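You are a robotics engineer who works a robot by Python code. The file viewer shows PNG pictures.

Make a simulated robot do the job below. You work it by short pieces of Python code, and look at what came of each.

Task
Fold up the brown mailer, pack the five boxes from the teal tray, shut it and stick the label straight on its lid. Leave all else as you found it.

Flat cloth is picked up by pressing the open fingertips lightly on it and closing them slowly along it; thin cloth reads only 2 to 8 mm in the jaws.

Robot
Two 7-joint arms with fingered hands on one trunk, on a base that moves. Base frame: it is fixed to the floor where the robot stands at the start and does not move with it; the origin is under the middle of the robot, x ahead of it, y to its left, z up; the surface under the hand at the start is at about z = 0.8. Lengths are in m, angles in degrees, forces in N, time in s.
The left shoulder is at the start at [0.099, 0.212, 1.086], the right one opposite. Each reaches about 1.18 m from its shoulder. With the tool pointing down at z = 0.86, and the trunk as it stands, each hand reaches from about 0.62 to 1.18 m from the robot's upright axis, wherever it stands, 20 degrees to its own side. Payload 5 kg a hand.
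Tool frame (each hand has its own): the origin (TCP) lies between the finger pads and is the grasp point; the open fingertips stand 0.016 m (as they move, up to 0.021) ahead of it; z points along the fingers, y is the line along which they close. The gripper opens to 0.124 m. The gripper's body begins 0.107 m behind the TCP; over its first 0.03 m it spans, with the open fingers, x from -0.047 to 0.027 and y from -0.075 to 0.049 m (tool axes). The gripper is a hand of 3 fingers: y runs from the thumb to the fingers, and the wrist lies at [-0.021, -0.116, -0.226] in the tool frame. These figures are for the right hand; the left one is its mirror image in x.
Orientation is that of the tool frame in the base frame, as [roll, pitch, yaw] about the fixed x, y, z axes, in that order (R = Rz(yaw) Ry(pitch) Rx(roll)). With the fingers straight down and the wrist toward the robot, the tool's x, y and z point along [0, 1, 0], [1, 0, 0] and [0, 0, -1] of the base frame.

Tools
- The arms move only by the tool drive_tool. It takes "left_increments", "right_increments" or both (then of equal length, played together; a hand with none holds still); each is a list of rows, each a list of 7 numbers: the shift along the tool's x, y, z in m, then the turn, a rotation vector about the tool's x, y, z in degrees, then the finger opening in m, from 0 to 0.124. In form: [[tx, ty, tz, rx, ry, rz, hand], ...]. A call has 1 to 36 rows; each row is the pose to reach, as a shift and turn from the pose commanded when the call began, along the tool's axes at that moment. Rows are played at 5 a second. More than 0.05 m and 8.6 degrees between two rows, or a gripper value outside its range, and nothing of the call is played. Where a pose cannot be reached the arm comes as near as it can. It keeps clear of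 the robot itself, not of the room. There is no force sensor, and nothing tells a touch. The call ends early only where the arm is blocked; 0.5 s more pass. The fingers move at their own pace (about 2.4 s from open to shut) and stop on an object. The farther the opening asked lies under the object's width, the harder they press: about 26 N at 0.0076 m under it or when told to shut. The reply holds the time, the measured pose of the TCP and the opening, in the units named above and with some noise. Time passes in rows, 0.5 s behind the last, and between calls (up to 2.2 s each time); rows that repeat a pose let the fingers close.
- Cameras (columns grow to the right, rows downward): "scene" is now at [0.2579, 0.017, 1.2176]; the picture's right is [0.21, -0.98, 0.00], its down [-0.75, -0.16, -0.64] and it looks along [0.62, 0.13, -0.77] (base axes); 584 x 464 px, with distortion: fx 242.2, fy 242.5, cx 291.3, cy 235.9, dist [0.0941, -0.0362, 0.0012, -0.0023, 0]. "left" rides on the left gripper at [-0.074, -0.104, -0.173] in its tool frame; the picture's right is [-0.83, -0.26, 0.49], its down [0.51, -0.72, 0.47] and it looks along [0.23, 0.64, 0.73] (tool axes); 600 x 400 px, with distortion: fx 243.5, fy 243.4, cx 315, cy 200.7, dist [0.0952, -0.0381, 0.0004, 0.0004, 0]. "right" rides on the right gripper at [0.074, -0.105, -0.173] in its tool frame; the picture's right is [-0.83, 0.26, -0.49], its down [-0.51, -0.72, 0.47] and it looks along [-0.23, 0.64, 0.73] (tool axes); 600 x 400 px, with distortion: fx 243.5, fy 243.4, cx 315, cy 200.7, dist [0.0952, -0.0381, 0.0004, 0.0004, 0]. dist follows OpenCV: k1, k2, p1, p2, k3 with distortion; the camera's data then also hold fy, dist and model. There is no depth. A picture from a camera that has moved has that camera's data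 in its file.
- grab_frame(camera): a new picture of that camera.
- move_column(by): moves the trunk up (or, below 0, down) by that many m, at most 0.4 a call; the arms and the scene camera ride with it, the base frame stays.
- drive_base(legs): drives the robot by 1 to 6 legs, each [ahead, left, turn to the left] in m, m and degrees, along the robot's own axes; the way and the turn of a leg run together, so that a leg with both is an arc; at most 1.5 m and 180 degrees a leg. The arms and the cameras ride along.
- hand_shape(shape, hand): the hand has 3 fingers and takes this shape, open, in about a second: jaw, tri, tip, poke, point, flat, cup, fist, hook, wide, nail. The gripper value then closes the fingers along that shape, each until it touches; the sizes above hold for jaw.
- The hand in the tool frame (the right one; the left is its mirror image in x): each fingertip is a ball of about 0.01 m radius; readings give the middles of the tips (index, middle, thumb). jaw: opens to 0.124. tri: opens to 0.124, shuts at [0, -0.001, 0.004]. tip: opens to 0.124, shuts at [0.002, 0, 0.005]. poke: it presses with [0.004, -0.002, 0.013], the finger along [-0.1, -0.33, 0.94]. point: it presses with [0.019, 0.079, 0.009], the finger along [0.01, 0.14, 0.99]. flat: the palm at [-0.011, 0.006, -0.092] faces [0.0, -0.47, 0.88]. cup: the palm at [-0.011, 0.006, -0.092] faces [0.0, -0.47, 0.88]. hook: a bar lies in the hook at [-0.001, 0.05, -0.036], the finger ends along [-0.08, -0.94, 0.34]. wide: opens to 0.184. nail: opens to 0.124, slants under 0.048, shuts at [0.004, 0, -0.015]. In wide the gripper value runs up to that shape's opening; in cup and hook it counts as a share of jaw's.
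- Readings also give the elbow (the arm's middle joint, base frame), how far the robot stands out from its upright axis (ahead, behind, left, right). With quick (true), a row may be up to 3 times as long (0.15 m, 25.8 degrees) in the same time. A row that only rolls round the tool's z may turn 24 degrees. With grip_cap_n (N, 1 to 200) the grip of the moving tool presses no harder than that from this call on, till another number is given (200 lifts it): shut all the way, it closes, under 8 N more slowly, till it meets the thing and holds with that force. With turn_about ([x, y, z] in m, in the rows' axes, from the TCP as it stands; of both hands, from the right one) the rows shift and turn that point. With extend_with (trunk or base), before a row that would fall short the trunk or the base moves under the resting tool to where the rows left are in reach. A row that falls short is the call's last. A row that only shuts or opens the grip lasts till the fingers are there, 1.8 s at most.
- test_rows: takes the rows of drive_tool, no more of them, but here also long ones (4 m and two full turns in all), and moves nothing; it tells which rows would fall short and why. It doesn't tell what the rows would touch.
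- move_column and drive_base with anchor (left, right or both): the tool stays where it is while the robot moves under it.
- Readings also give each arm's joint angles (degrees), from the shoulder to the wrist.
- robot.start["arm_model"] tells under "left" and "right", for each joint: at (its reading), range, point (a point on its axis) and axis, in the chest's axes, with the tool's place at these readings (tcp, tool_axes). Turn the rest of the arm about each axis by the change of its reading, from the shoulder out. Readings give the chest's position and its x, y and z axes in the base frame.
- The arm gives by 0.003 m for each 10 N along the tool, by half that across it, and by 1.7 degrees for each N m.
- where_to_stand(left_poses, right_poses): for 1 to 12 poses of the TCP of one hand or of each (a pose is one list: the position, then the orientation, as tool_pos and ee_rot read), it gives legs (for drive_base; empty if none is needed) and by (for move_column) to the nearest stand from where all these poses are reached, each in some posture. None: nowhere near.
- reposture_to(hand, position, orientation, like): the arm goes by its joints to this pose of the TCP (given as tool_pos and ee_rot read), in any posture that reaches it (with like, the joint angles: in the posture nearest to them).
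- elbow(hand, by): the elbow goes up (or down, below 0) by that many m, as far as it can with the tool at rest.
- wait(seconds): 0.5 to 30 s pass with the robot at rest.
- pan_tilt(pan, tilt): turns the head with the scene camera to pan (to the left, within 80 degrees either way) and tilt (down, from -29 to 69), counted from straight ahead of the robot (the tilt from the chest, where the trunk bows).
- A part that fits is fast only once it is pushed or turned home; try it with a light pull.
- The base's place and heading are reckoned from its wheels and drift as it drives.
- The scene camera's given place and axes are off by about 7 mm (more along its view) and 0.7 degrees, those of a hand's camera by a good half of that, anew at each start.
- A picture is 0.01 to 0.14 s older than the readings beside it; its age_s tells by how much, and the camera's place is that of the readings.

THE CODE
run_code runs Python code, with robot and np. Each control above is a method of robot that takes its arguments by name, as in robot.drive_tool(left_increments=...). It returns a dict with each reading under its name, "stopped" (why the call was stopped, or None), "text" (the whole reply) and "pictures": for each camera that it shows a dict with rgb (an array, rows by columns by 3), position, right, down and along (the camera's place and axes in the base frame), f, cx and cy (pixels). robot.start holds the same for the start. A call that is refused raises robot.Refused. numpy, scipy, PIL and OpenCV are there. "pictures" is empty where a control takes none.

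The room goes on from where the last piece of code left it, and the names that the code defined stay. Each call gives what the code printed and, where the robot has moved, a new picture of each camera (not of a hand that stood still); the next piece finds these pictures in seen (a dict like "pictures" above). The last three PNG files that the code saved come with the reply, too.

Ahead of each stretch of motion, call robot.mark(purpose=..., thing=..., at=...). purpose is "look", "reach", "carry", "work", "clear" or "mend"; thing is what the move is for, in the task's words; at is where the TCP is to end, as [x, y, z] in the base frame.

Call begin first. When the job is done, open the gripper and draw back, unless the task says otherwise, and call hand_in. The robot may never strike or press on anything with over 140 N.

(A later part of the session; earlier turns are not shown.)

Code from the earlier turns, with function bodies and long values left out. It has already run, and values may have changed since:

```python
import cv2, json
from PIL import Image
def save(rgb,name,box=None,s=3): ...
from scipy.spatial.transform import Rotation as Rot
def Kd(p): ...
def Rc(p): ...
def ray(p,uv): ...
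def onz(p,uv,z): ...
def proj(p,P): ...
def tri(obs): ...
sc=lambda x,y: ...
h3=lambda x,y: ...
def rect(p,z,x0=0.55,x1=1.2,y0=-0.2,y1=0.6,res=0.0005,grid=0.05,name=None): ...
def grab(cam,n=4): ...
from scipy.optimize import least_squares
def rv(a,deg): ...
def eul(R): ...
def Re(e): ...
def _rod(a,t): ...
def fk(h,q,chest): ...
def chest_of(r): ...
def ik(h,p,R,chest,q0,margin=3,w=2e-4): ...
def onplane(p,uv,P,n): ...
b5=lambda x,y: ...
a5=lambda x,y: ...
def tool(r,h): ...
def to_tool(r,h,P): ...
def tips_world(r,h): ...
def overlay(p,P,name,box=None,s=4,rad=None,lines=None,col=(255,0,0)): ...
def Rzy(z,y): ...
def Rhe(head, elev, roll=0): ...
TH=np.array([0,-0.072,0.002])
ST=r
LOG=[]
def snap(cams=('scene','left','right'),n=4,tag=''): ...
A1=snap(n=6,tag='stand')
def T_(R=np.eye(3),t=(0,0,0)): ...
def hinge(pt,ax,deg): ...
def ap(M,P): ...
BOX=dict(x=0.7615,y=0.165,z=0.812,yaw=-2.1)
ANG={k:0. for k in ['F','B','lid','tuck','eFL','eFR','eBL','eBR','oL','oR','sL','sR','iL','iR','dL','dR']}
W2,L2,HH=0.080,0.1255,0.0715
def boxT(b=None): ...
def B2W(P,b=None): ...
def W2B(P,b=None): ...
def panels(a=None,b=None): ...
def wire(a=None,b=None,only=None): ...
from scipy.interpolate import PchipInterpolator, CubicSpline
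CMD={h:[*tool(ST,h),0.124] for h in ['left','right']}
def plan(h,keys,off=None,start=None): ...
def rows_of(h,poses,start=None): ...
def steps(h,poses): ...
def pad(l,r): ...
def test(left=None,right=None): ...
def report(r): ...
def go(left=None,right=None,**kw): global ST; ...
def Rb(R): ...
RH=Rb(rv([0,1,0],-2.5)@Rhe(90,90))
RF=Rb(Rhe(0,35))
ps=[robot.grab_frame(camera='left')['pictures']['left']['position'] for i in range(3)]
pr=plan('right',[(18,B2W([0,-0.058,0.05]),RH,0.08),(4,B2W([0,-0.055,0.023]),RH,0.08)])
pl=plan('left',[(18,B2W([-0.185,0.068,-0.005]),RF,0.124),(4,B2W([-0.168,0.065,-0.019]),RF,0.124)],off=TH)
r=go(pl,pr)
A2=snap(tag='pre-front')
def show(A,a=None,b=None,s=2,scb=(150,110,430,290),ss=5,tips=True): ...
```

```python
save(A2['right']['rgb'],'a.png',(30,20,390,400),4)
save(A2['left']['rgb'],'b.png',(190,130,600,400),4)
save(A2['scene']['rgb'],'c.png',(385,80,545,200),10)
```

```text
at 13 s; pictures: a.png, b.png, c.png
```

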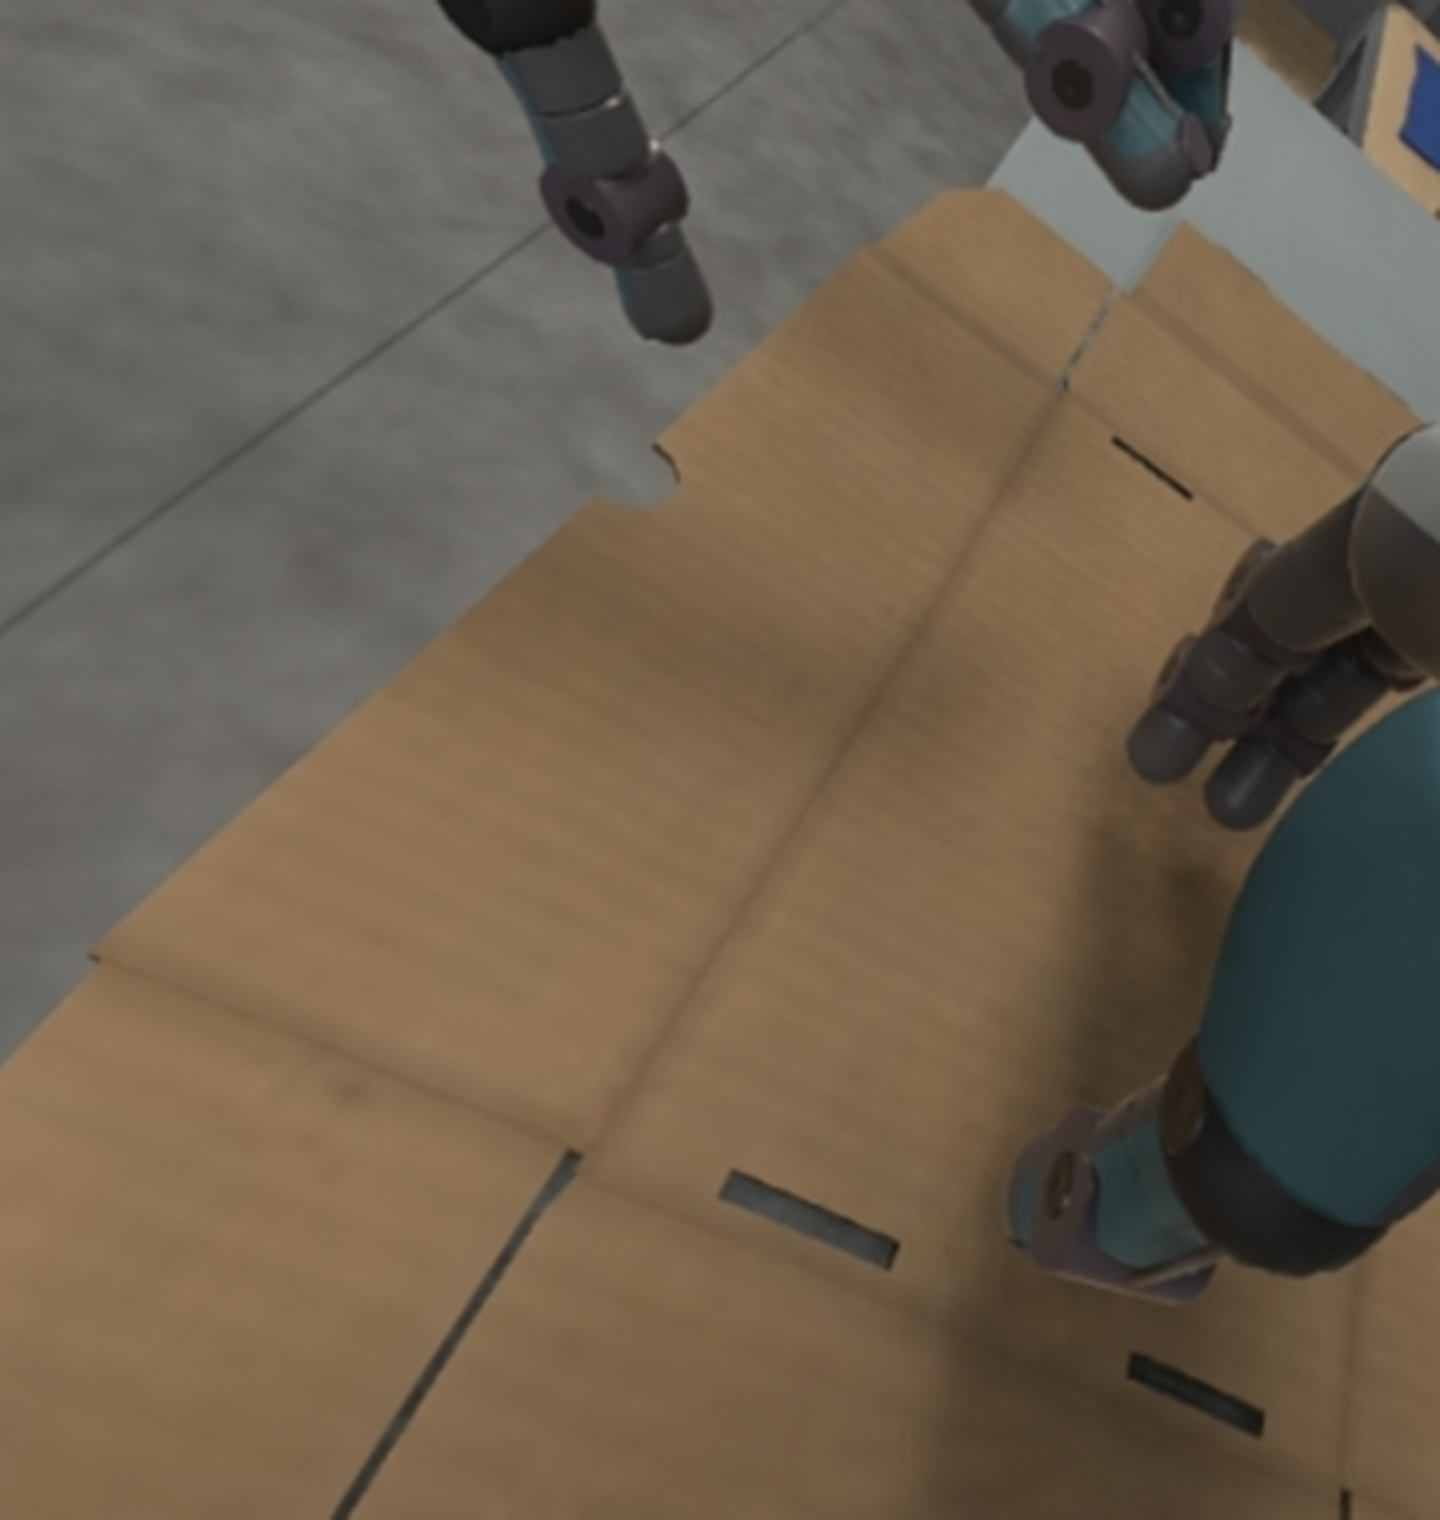

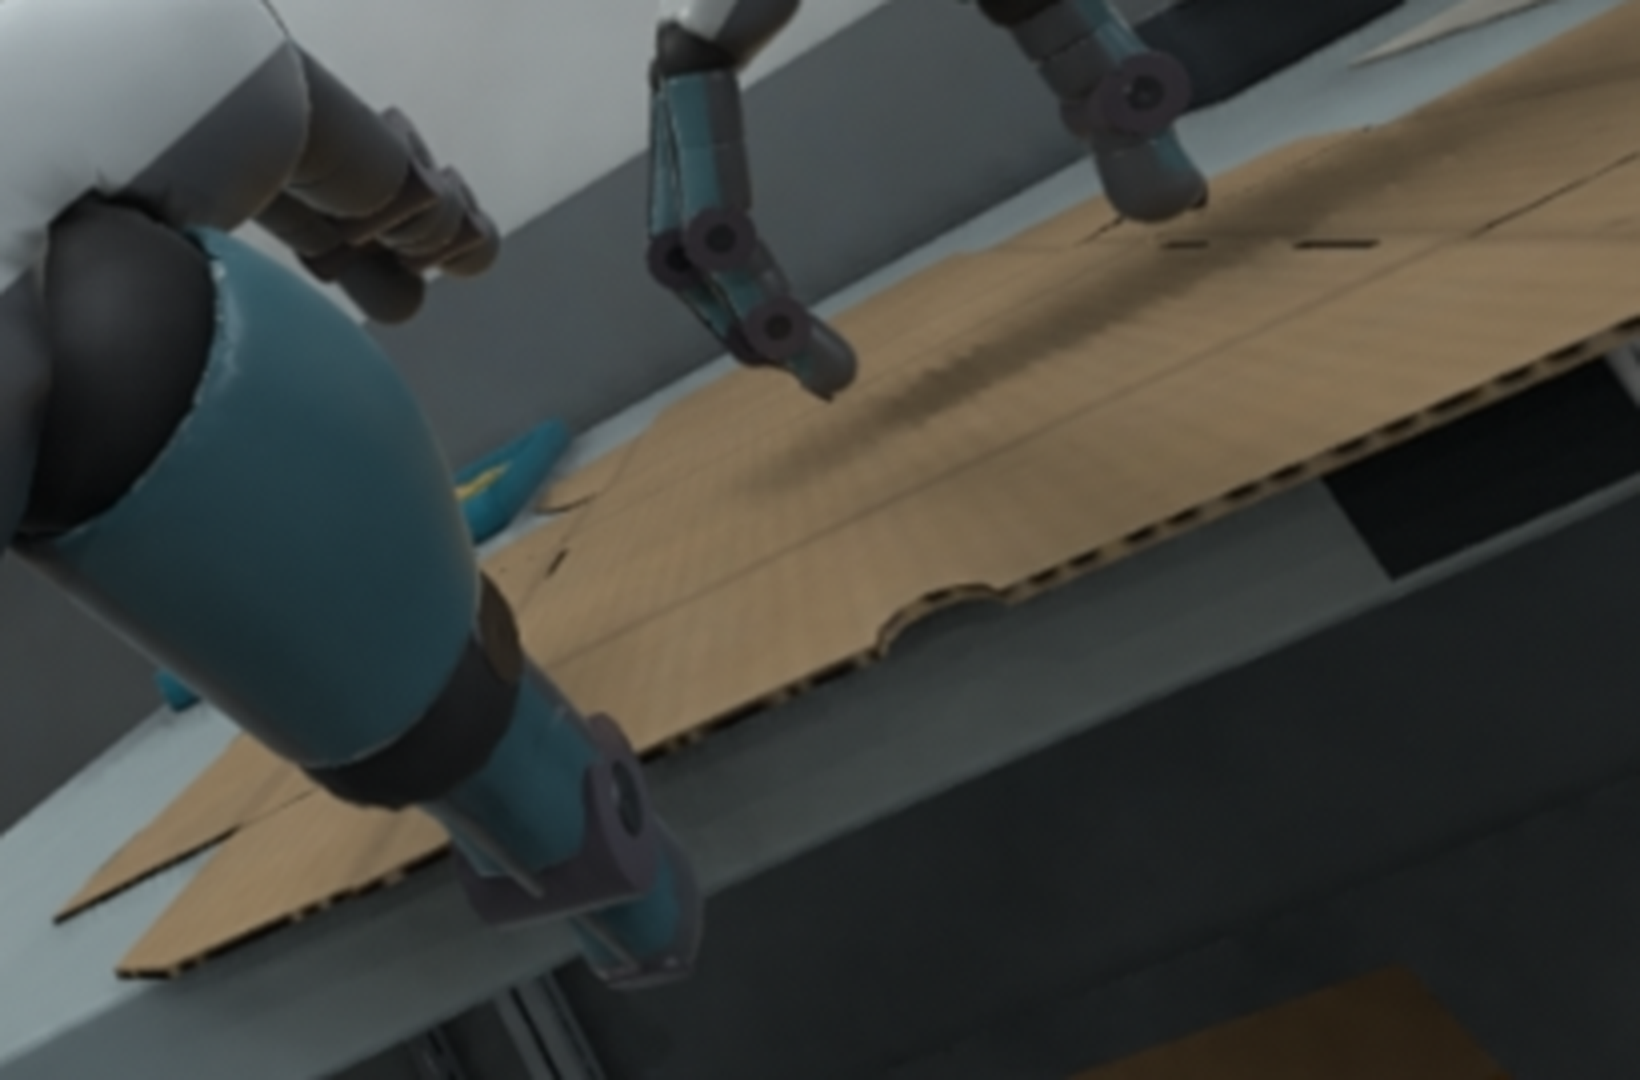

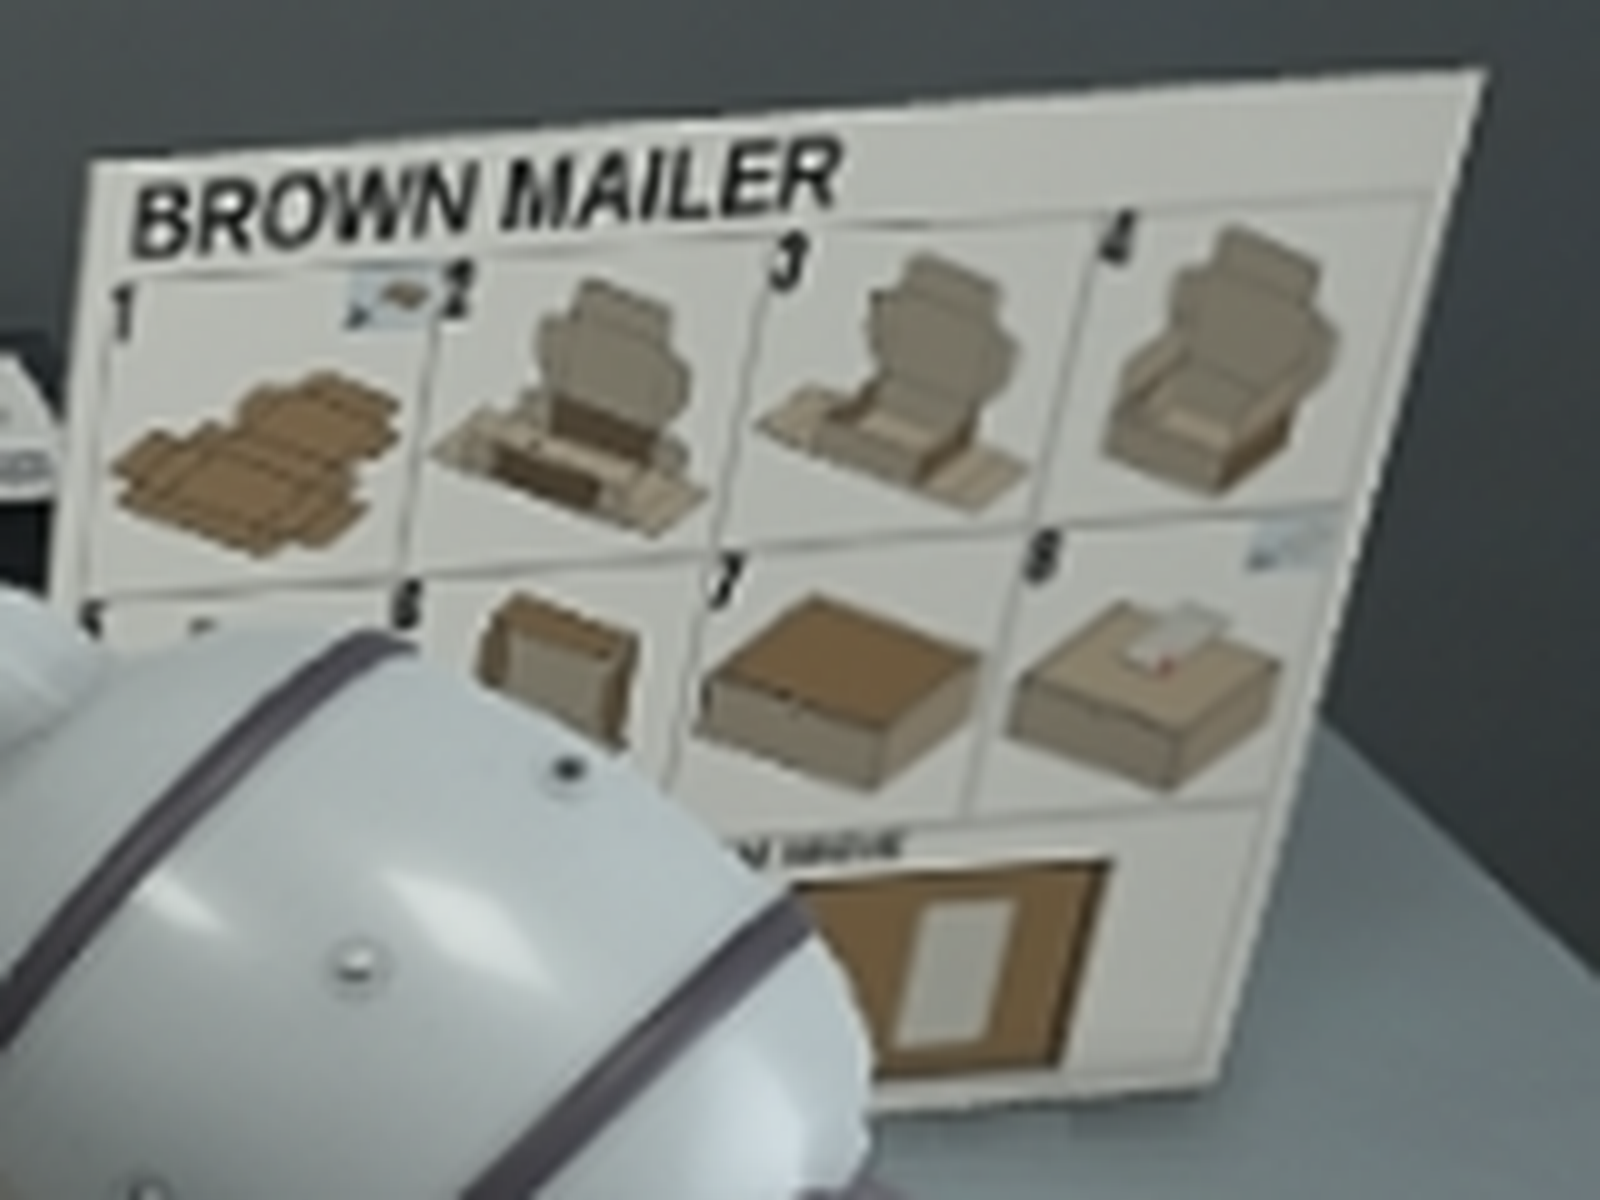

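```python
def cz(x0,y0,s): return lambda x,y:(x0+(x+.5)/s-.5,y0+(y+.5)/s-.5)
def fromrect(p,c,r): return tuple(proj(p,[1.18-r*0.0005,0.46-c*0.0005,0.812])[0])
OBS=[]
f=cz(30,20,4)
for k,v in dict(SRf=(811,1220),SRb=(1196,1394.5),SLf=(1152,467),FR=(575,1153),BR=(1346,1490),FL=(1063,388),fwR=(90,953),nL=(656,440),nR=(594,497),fwL=(865,247),eLi=(945,190),eLo=(1002,190),iLf=(1185,220)).items(): OBS.append((A2,'right',k,f(*v),0.5))
f=cz(190,130,4)
for k,v in dict(iLf=(55,914),eLo=(118,966),eLi=(170,968),nL=(878,645),nR=(1005,591),SRf=(1337,243),SRb=(1185,245),SLb=(557,563),FR=(1475,235)).items(): OBS.append((A2,'left',k,f(*v),0.7))
for k,v in dict(SRf=(826,929),SRb=(832,760),SLb=(352,740),FR=(831,1007),BR=(846,682),BL=(349,661),fwR=(826,1146),hR=(831,541),hL=(371,520),iRf=(1131,1004),iRb=(1140,710),dR=(963,292),eBR=(995,583)).items(): OBS.append((A1,'right',k,fromrect(A1['right'],*v),0.5))
for k,v in dict(SLf=(351,911),SLb=(359,740),SRb=(837,762),FL=(340,991),BL=(353,661),BR=(847,683),nL=(560,1140),nR=(601,1142),eLo=(186,1090),eLi=(236,1114),iLf=(42,963),fwL=(332,1130),hL=(375,519),hR=(838,541)).items(): OBS.append((A1,'left',k,fromrect(A1['left'],*v),0.5))
f=cz(150,135,6)
for k,v in dict(iLf=(284,580),eLo=(408,682),fwR=(1085,727),iRf=(1383,606),iRb=(1332,404),dR=(1128,182),hR=(1040,307),hL=(655,300),eBR=(1183,330),FR=(1083,614)).items(): OBS.append((A1,'scene',k,f(*v),0.5))
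TO=[(A2,'right','right',0,cz(30,20,4)(1164,746)),(A2,'right','right',1,cz(30,20,4)(1241,792)),(A2,'right','left',2,cz(30,20,4)(670,305)),(A2,'right','left',0,cz(30,20,4)(1150,163)),
(A2,'left','left',0,cz(190,130,4)(468,243)),(A2,'left','left',1,cz(190,130,4)(387,287)),(A2,'left','right',2,cz(190,130,4)(1146,178)),(A2,'left','right',0,cz(190,130,4)(826,366)),
(A1,'scene','left',0,cz(150,135,6)(259,406)),(A1,'scene','left',1,cz(150,135,6)(197,407)),(A1,'scene','right',0,cz(150,135,6)(1338,287)),(A1,'scene','right',2,cz(150,135,6)(1440,518)),(A1,'scene','left',2,cz(150,135,6)(119,690))]
def corr(p,x):
    R=Rc(p); q=dict(p); q['position']=np.array(p['position'])+R.T@x[:3]; R2=Rot.from_rotvec(np.radians(x[3:6])).as_matrix().T@R
    q['right'],q['down'],q['along']=R2; return q
names=sorted({o[2] for o in OBS}); cams=['scene','left','right']
init={}
for A,c,k,uv,s in OBS: init[k]=onz(A[c],uv,0.805)[:2]
imgs=[(id(A),c) for A,c in [(A1,'left'),(A1,'right'),(A2,'left'),(A2,'right')]]
def res(x):
    C={c:x[6*i:6*i+6] for i,c in enumerate(cams)}; z=x[18]; N={k:x[19+6*i:25+6*i] for i,k in enumerate(imgs)}; P=x[43:].reshape(-1,2); out=[]
    cc={}
    def cam(A,c):
        k=(id(A),c)
        if k not in cc: cc[k]=corr(A[c],C[c]+N.get(k,0))
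        return cc[k]
    for A,c,k,uv,s in OBS: out+=list((proj(cam(A,c),[*P[names.index(k)],z])[0]-uv)/s)
    for A,c,h,i,uv in TO: out+=list((proj(cam(A,c),tips_world(A['st'],h)[i])[0]-uv)/(0.7 if c=='scene' else 1.3))
    for c in cams:
        k=1 if c=='scene' else 0.6; out+=list(C[c][:3]/(0.006*k))+list(C[c][3:]/(0.6*k))
    for k in N: out+=list(N[k][:3]/0.0006)+list(N[k][3:]/0.1)
    return np.array(out)
x0=np.r_[np.zeros(18),0.805,np.zeros(24),np.array([init[k] for k in names]).ravel()]
s=least_squares(res,x0,loss='soft_l1',x_scale='jac')
cov=np.linalg.inv(s.jac.T@s.jac); sd=np.sqrt(np.diag(cov))
CAL={c:s.x[6*i:6*i+6] for i,c in enumerate(cams)}; print(CAL,'z',s.x[18],sd[18],'rms',np.sqrt(np.mean(res(s.x)**2)))
PT={k:s.x[43:].reshape(-1,2)[i] for i,k in enumerate(names)}
for k in names: print(k,PT[k])
print(np.round(res(s.x)[2*len(OBS):2*len(OBS)+2*len(TO)].reshape(-1,2),1))
```

```text
{'scene': array([ 0.0044, -0.0012, -0.0031, -0.3119, -0.0043,  0.4647]), 'left': array([-0.0064, -0.    ,  0.0067, -0.229 ,  0.2102, -0.0291]), 'right': array([ 0.0009, -0.0015,  0.0037, -0.0546,  0.3062,  0.0369])} z 0.8025597217331772 0.0007742208477225577 rms 0.5935109192945375
BL [0.8609 0.2888]
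BR [0.8504 0.0363]
FL [0.6935 0.2958]
FR [0.6831 0.0427]
SLb [0.8202 0.2869]
SLf [0.733  0.2901]
SRb [0.8104 0.0418]
SRf [0.7237 0.0454]
dR [ 1.0506 -0.026 ]
eBR [ 0.901  -0.0417]
eLi [0.6295 0.3488]
eLo [0.6432 0.3735]
fwL [0.6222 0.2989]
fwR [0.6122 0.0459]
hL [0.933  0.2775]
hR [0.9225 0.042 ]
iLf [0.7075 0.4476]
iRb [ 0.8357 -0.1161]
iRf [ 0.6848 -0.1107]
nL [0.6173 0.1834]
nR [0.6164 0.1611]
[[ 0.5  0.5]
 [ 0.1  0.4]
 [ 0.3 -1. ]
 [-0.1 -0.9]
 [-0.1 -0.5]
 [ 0.2  1.3]
 [ 0.6  2.1]
 [ 0.1  0. ]
 [ 0.2 -0.2]
 [-0.5  0. ]
 [-0.1 -0. ]
 [-0.  -0.3]
 [ 0.8 -0.9]]
at 13 s; pictures: none, as the robot has not moved
```

```python
for A in LOG:
    for c in cams:
        if c in A: A[c+'_raw']=A[c]; A[c]=corr(A[c],CAL[c])
def snap(cams=('scene','left','right'),n=4,tag=''):
    d={}
    for c in cams: d[c+'_raw']=grab(c,n); d[c]=corr(d[c+'_raw'],CAL[c])
    d['st']=ST; d['tag']=tag; LOG.append(d); return d
BOX.update(x=0.772,y=0.1662,z=0.8027,yaw=-2.3)
for k in names: print(k,W2B([*PT[k],0.8027])[:2])
def rectb(p,w=0,u0=-0.17,u1=0.40,v0=-0.3,v1=0.3,res=0.0004,grid=0.02,name=None,M=None):
    us=np.arange(u1,u0,-res); vs=np.arange(v1,v0,-res); U,V=np.meshgrid(us,vs,indexing='ij')
    uv=proj(p,ap(boxT() if M is None else M,np.stack([U.ravel(),V.ravel(),np.full(U.size,w)],1))).astype(np.float32)
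    im=cv2.remap(p['rgb'],uv[:,0].reshape(U.shape),uv[:,1].reshape(U.shape),cv2.INTER_CUBIC); ov=im.copy()
    for x in np.arange(np.ceil(u0/grid)*grid,u1,grid):
        r=int(round((u1-x)/res)); cv2.line(ov,(0,r),(im.shape[1],r),(255,255,0),1)
        for q in (im,ov): cv2.putText(q,'%d'%round(x*1e3),(2,r-2),0,0.45,(255,255,255),1)
    for y in np.arange(np.ceil(v0/grid)*grid,v1,grid):
        c=int(round((v1-y)/res)); cv2.line(ov,(c,0),(c,im.shape[0]),(255,255,0),1)
        for q in (im,ov): cv2.putText(q,'%d'%round(y*1e3),(c+2,12),0,0.45,(255,255,255),1)
    im=cv2.addWeighted(im,0.82,ov,0.18,0)
    if name: Image.fromarray(im).save(name)
    return im
rectb(A1['right'],name='a.png'); rectb(A2['right'],u0=-0.18,u1=0.1,v0=-0.21,v1=0.3,res=0.0003,name='b.png');
```

```text
BL [0.0839 0.1261]
BR [ 0.0835 -0.1267]
FL [-0.0836  0.1263]
FR [-0.0839 -0.1269]
SLb [0.0433 0.1225]
SLf [-0.0439  0.1223]
SRb [ 0.0433 -0.1227]
SRf [-0.0434 -0.1227]
dR [ 0.2861 -0.1809]
eBR [ 0.1373 -0.2026]
eLi [-0.1497  0.1768]
eLo [-0.1371  0.202 ]
fwL [-0.155   0.1266]
fwR [-0.1548 -0.1266]
hL [0.1564 0.1177]
hR [ 0.1553 -0.1181]
iLf [-0.0757  0.2786]
iRb [ 0.075  -0.2795]
iRf [-0.076  -0.2802]
nL [-0.1553  0.011 ]
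nR [-0.1553 -0.0114]
at 13 s; pictures: a.png, b.png
```

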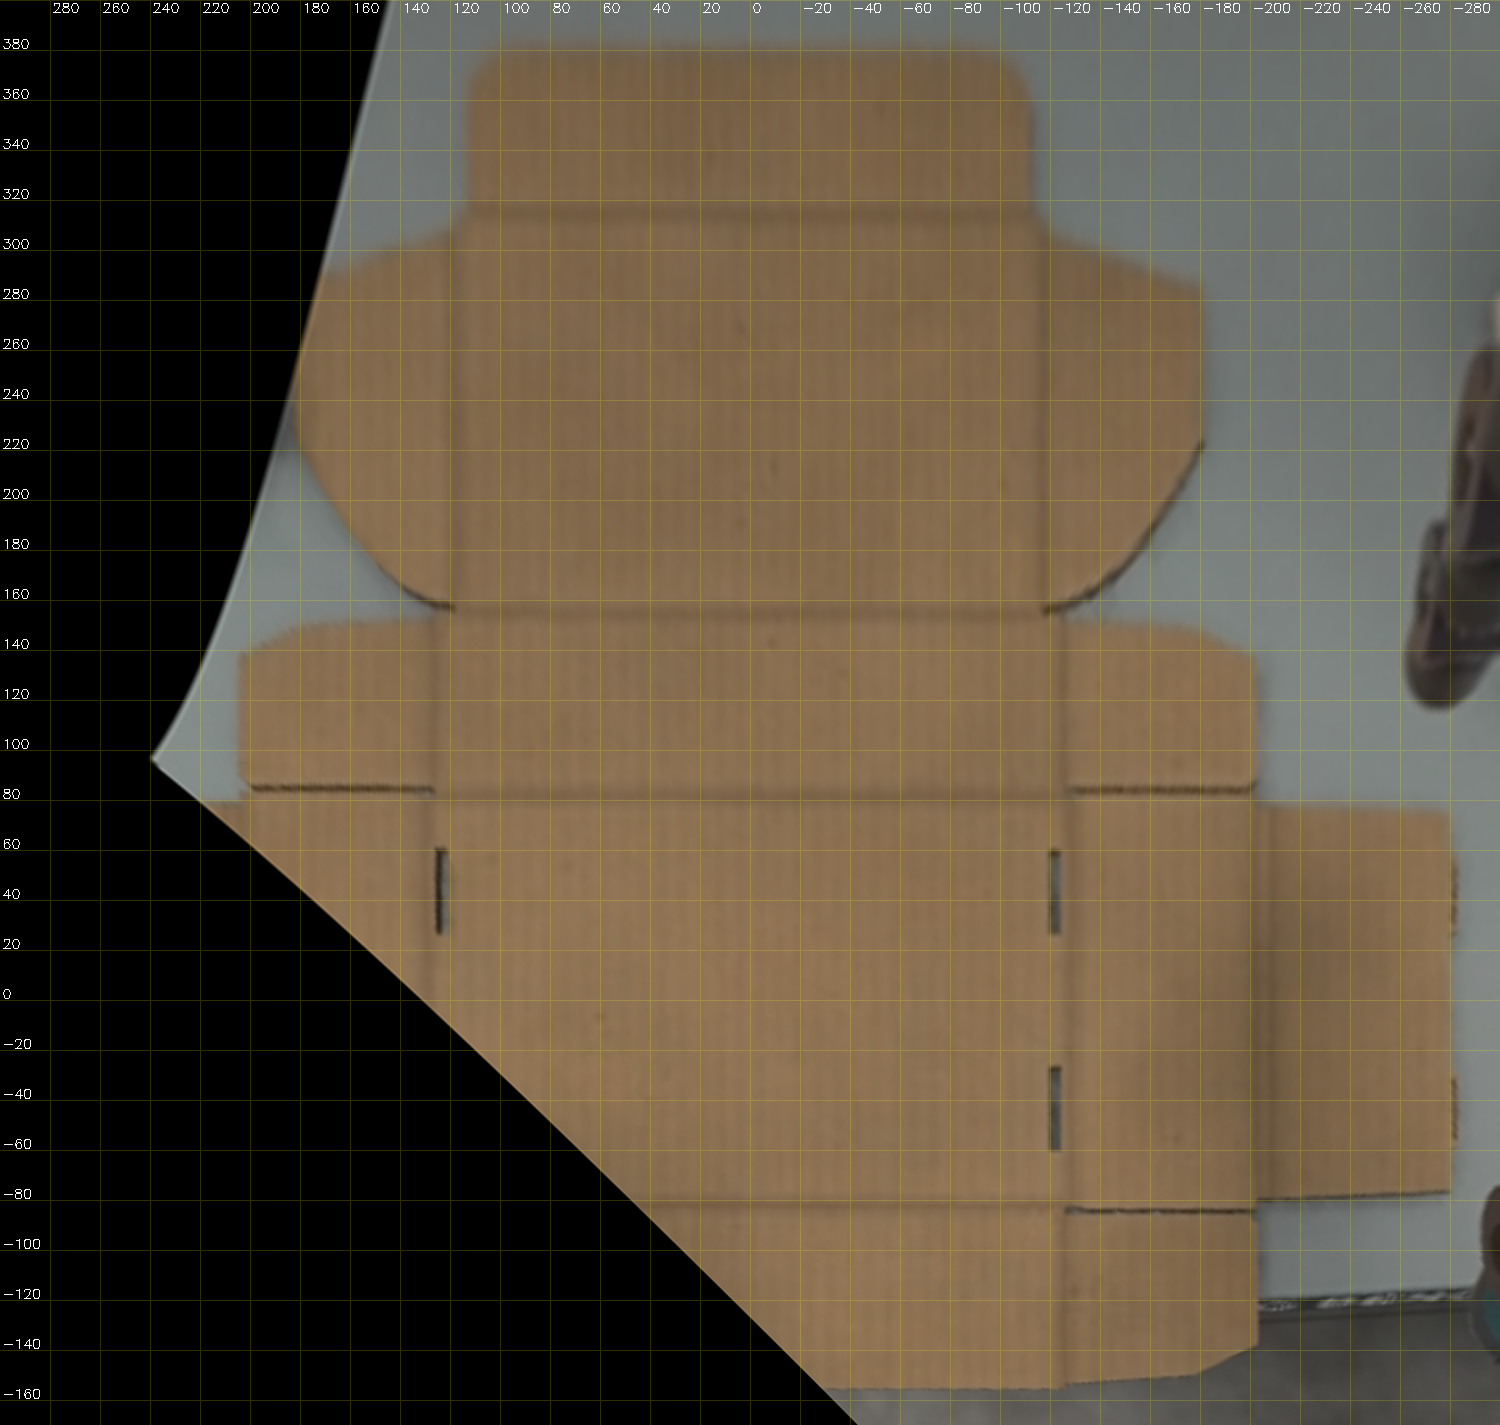

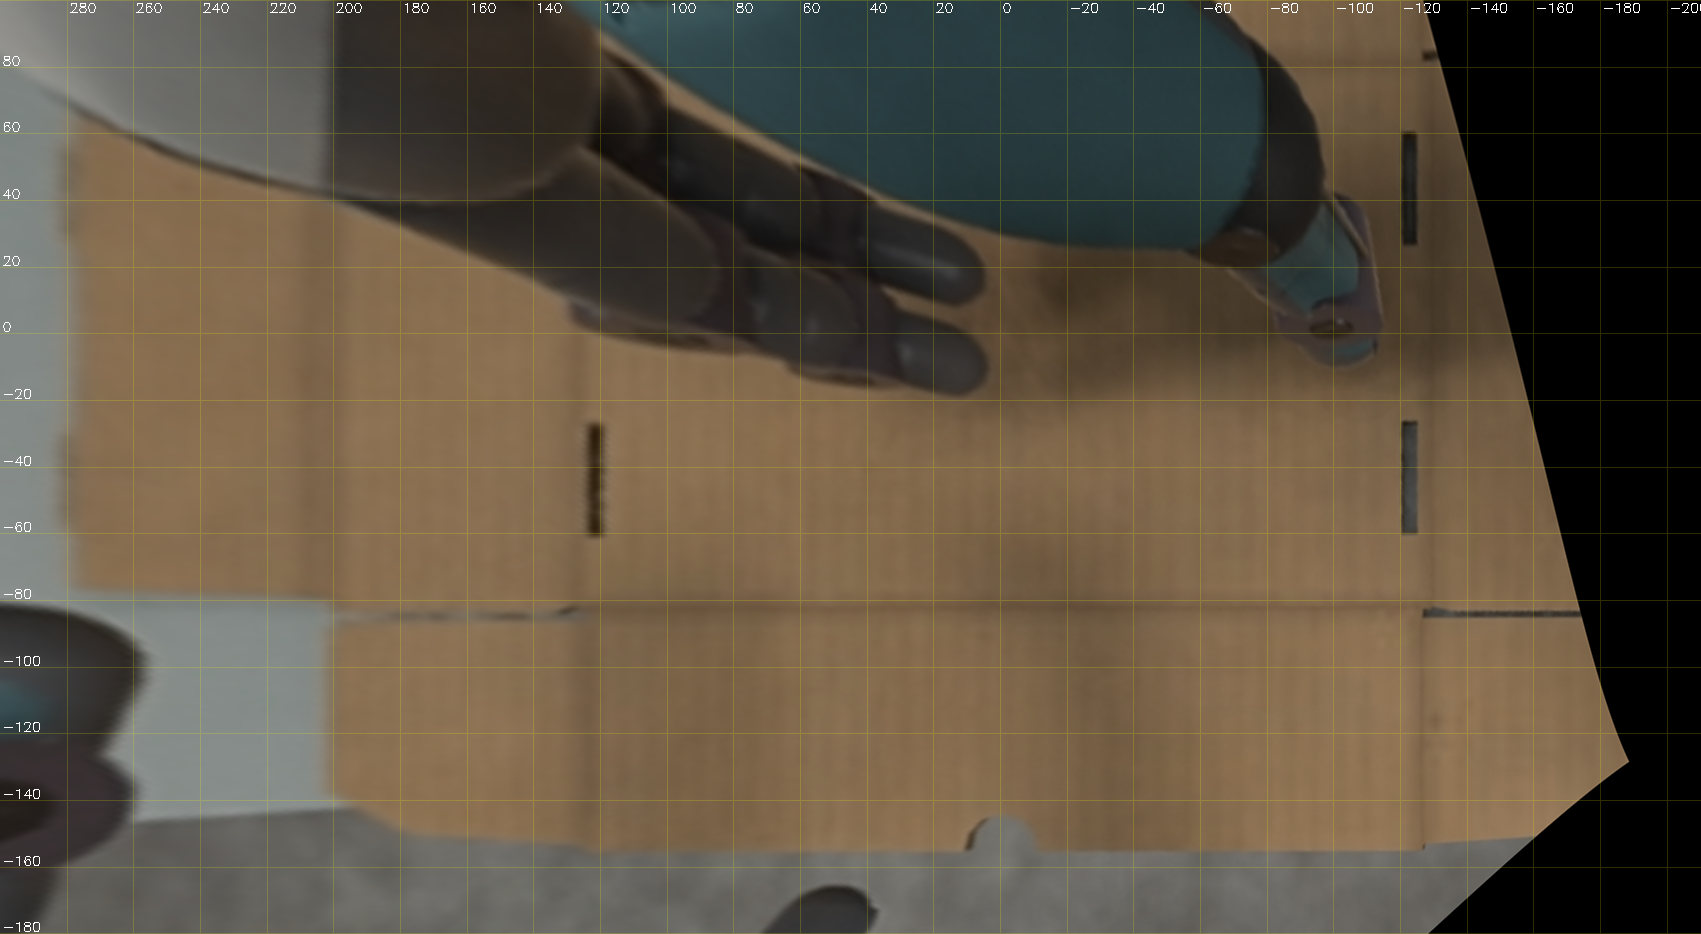

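```python
W2,L2,HH=0.0818,0.129,0.0732
def panels(a=None,b=None):
    a={**ANG,**(a or {})}; M0=boxT(b); out={}
    P=lambda L:np.array([[u,v,0] for u,v in L])
    out['floor']=(M0,P([(-W2,-L2),(W2,-L2),(W2,L2),(-W2,L2)]))
    uF=W2+HH; uL=0.315; uT=0.381; ve=0.1262; hz=HZ
    MF=M0@hinge([-W2,0,hz],[0,1,0],a['F']); MB=M0@hinge([W2,0,hz],[0,-1,0],a['B'])
    out['F']=(MF,P([(-W2,-ve),(-uF,-ve),(-uF,ve),(-W2,ve)]))
    out['B']=(MB,P([(W2,-ve),(uF,-ve),(uF,ve),(W2,ve)]))
    ML=MB@hinge([uF,0,hz],[0,-1,0],a['lid']); out['lid']=(ML,P([(uF,-.118),(uL,-.118),(uL,.118),(uF,.118)]))
    out['tuck']=(ML@hinge([uL,0,hz],[0,-1,0],a['tuck']),P([(uL,-.113),(uT-.018,-.112),(uT-.005,-.106),(uT,-.095),(uT,.095),(uT-.005,.106),(uT-.018,.112),(uL,.113)]))
    for s,n in [(1,'L'),(-1,'R')]:
        for M,t,m in [(MF,-1,'F'),(MB,1,'B')]:
            out['e'+m+n]=(M@hinge([0,s*ve,hz],[s,0,0],a['e'+m+n]),P([(t*.0852,s*ve),(t*.0852,s*.199),(t*.089,s*.2025),(t*.137,s*.2025),(t*.1497,s*.177),(t*.153,s*ve)]))
        Mo=M0@hinge([0,s*L2,hz],[s,0,0],a['o'+n]); out['o'+n]=(Mo,P([(-.083,s*L2),(-.083,s*.202),(.083,s*.202),(.083,s*L2)]))
        Ms=Mo@hinge([0,s*.202,hz],[s,0,0],a['s'+n]); out['s'+n]=(Ms,P([(-.079,s*.202),(-.079,s*.209),(.079,s*.209),(.079,s*.202)]))
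        Mi=Ms@hinge([0,s*.209,hz],[s,0,0],a['i'+n]); out['i'+n]=(Mi,P([(-.079,s*.209),(-.0757,s*.2793),(-.058,s*.2793),(-.056,s*.2822),(-.031,s*.2822),(-.029,s*.2793),(.029,s*.2793),(.031,s*.2822),(.056,s*.2822),(.058,s*.2793),(.0757,s*.2793),(.079,s*.209)]))
        out['d'+n]=(ML@hinge([0,s*.118,hz],[s,0,0],a['d'+n]),P([(.157,s*.118),(.161,s*.132),(.174,s*.148),(.196,s*.165),(.223,s*.181),(.286,s*.181),(.307,s*.118)]))
        for t in (1,-1): out['slot%s%d'%(n,t)]=(M0,P([(t*.0265,s*.12),(t*.06,s*.12),(t*.06,s*.125),(t*.0265,s*.125)]))
    return out
HZ=-0.0014
RH=Rb(rv([0,1,0],-2.0)@Rhe(90,90)); RF=Rb(Rhe(0,35))
pr=plan('right',[(5,B2W([-0.003,-0.055,0.021]),RH,0.08),(4,B2W([-0.003,-0.055,0.0113]),RH,0.08)])
pl=plan('left',[(5,B2W([-0.168,0.065,-0.018]),RF,0.124),(4,B2W([-0.152,0.065,-0.018]),RF,0.124)],off=TH)
robot.mark(purpose='reach',thing='front wall of the brown mailer',at=list(map(float,pl[-1][0])))
r=go(pl,pr); print(r['right_fingertips'],W2B(tips_world(r,'right')),W2B(tips_world(r,'left')))
A3=snap(tag='hold'); show(A3)
```

```text
left pos [0.6615 0.237  0.8455] err mm [-0.9  1.3  0.7] rot err [-0.1  0.4  0.2] w 0.119 jaw q [ 23.  19. -29. 124. -52. -38.  61.] elb [0.06 0.52 0.77]
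right pos [0.7654 0.1132 0.8188] err mm [-1.4  1.8  4.8] rot err [ 0.3 -0.   0. ] w 0.0758 jaw q [ 80.  31. -54.  85.  83. -73. -49.] elb [ 0.42 -0.27  0.99]
t 16.1 stopped None
["left joints allow a turn about the tool's z of: [300.0, -30.0]", "right joints allow a turn about the tool's z of: [140.0, -140.0]"]
[[0.0079, 0.0488, 0.0051], [-0.015, 0.0468, 0.0044], [0.0002, -0.0478, 0.0038]] [[-0.0122 -0.0044  0.011 ]
 [ 0.0107 -0.0064  0.0125]
 [-0.0045 -0.101   0.012 ]] [[-0.0682  0.0568  0.0985]
 [-0.0675  0.0829  0.0978]
 [-0.1535  0.0662 -0.0178]]
at 16 s; pictures: scene, right, left, a.png, b.png, c.png
```

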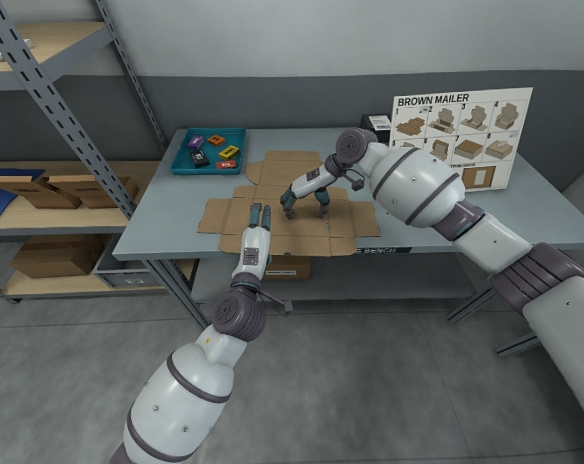

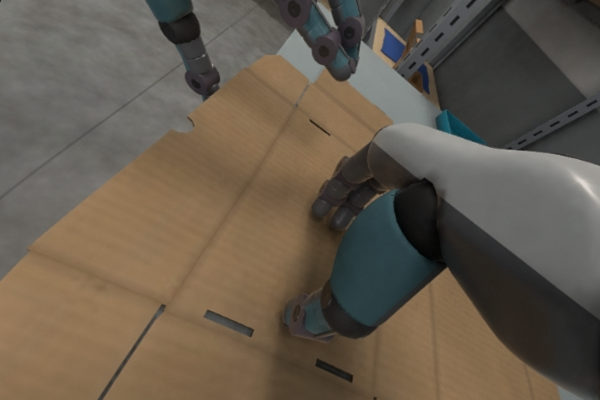

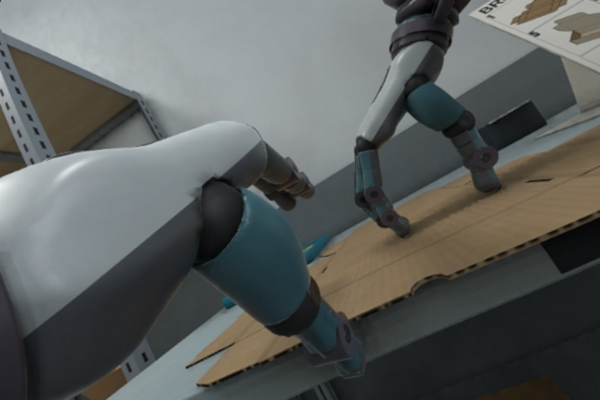

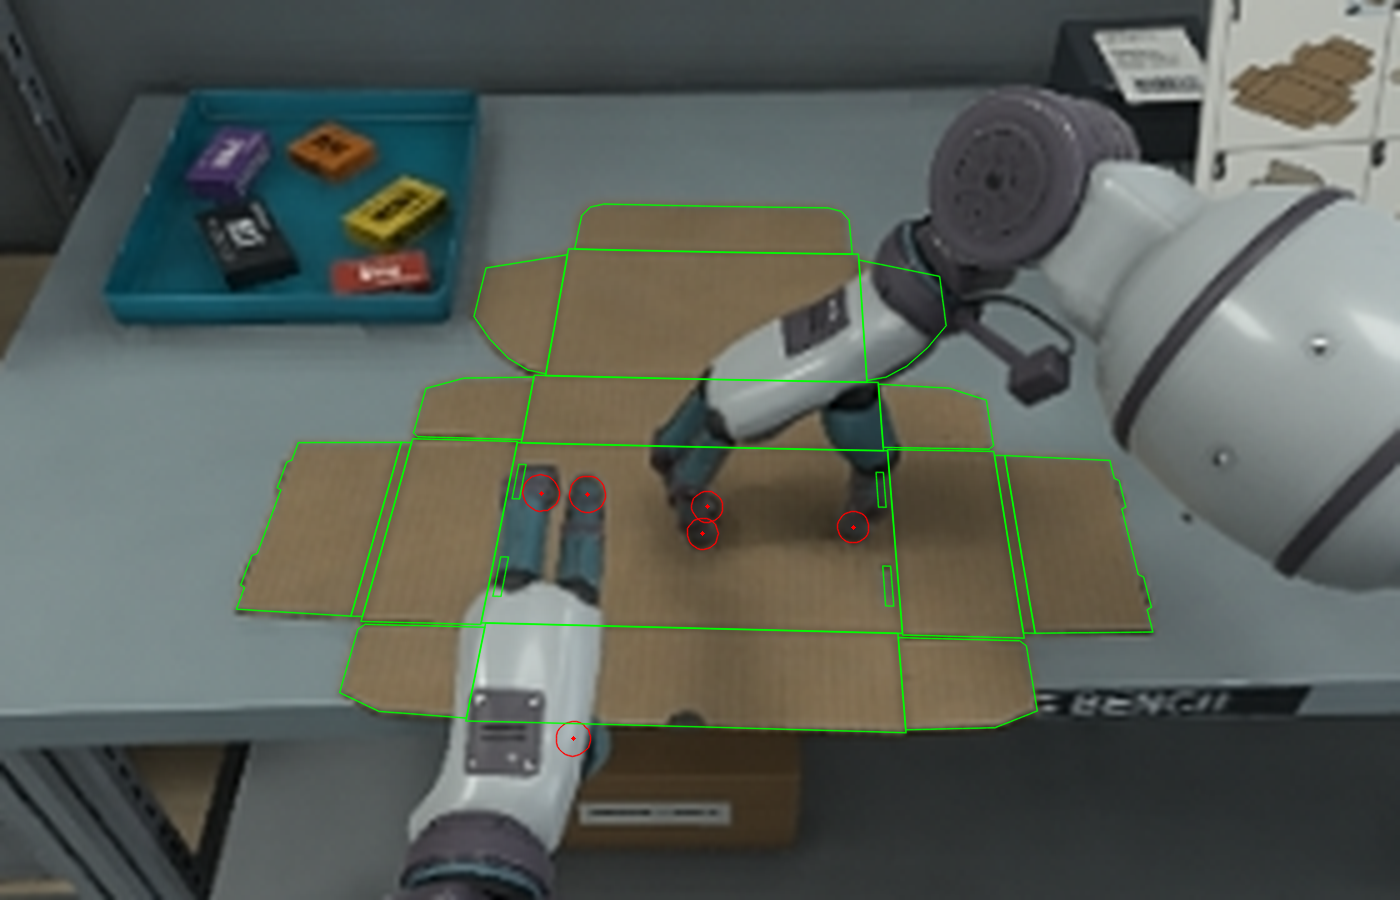

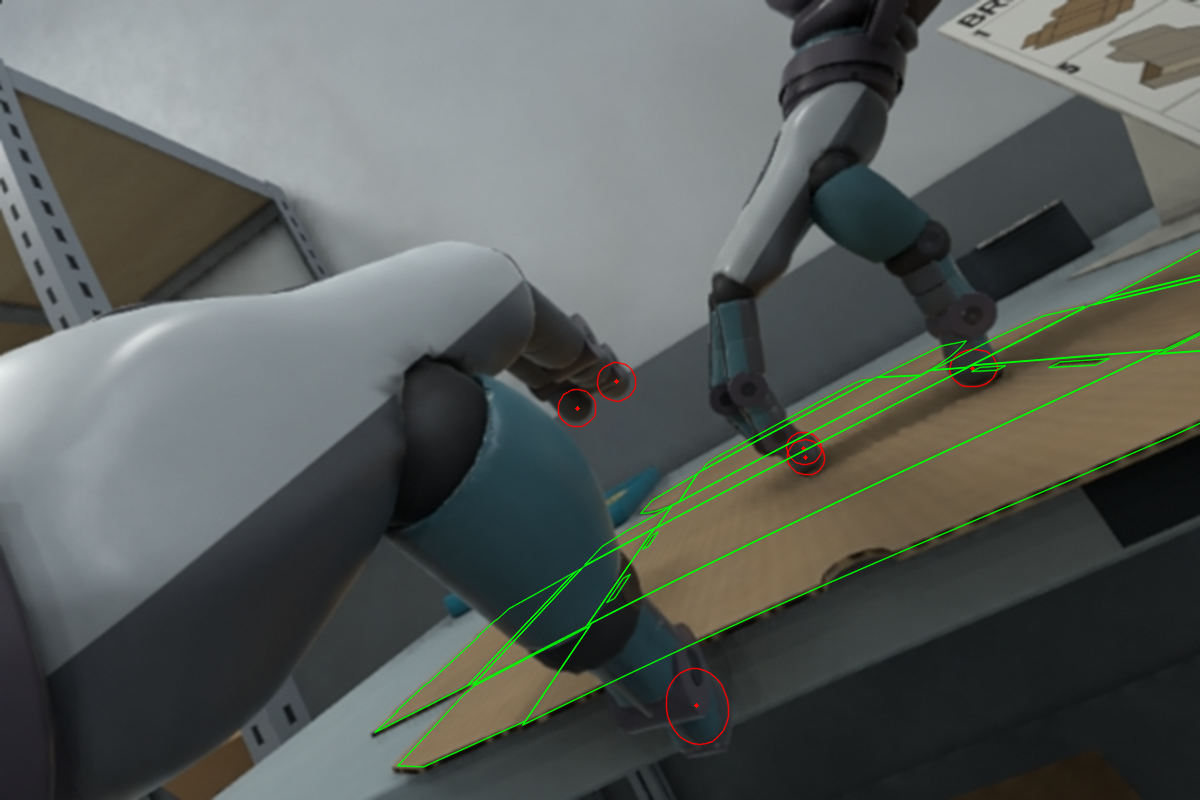

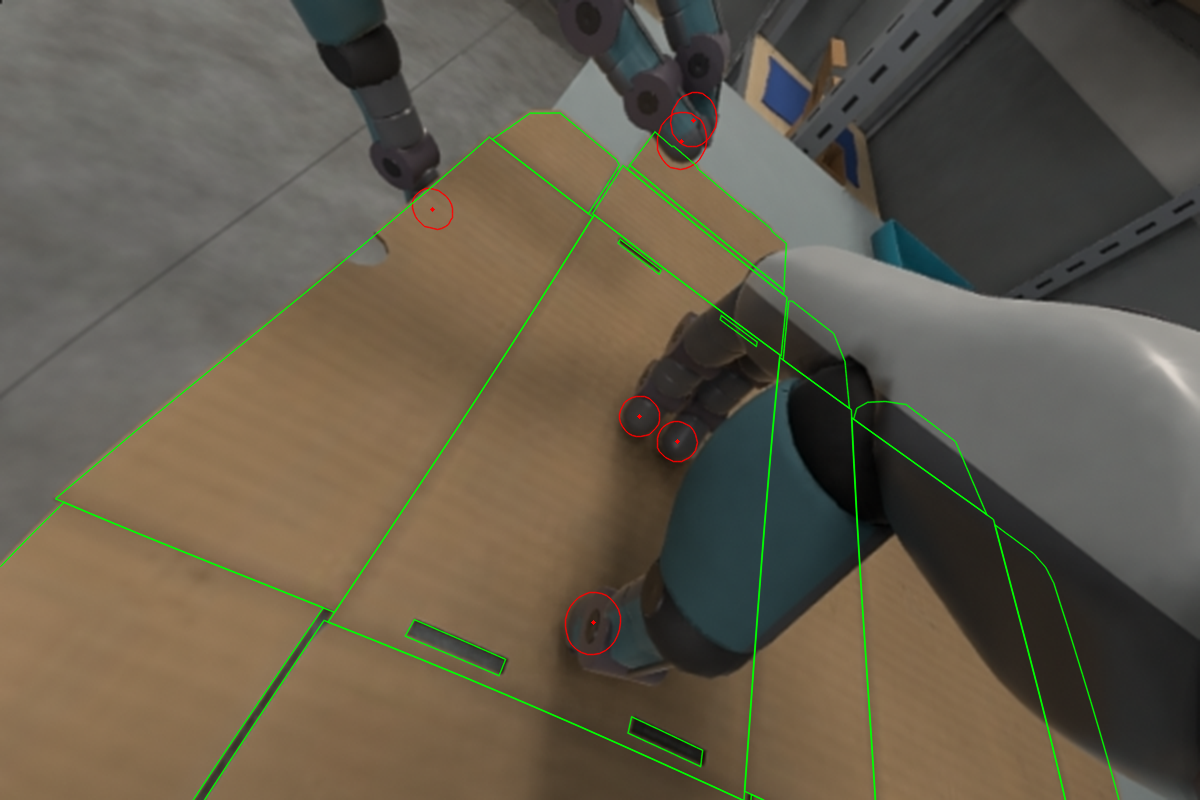

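```python
def fw(th,r=0.058,o=0.0125,v=0.065):
    t=np.radians(th); return B2W([-W2-r*np.cos(t)-o*np.sin(t),v,HZ+r*np.sin(t)-o*np.cos(t)])
pl=plan('left',[(3,B2W([-0.152,0.065,0.002]),RF,None),(3,fw(32,0.062),RF,None),(2,fw(52),RF,None),(2,fw(72),RF,None),(2,fw(90),RF,None),(3,fw(108),RF,None)],off=TH)
robot.mark(purpose='work',thing='front wall of the brown mailer',at=list(map(float,pl[-1][0])))
r=go(pl); A4=snap(tag='front108'); show(A4,dict(F=108))
```

```text
left pos [0.7371 0.2336 0.9227] err mm [-1.4  1.   2.2] rot err [0.1 0.5 0.3] w 0.1152 jaw q [ 36.  20. -30. 122. -38. -45.  51.] elb [0.17 0.52 0.79]
right pos [0.7665 0.1126 0.8176] err mm [-0.3  1.2  3.6] rot err [ 0.2 -0.  -0.1] w 0.0782 jaw q [ 81.  31. -54.  85.  83. -72. -49.] elb [ 0.43 -0.27  0.99]
t 19.7 stopped None
["left joints allow a turn about the tool's z of: [310.0, -160.0]"]
at 21 s; pictures: scene, left, a.png, b.png, c.png
```

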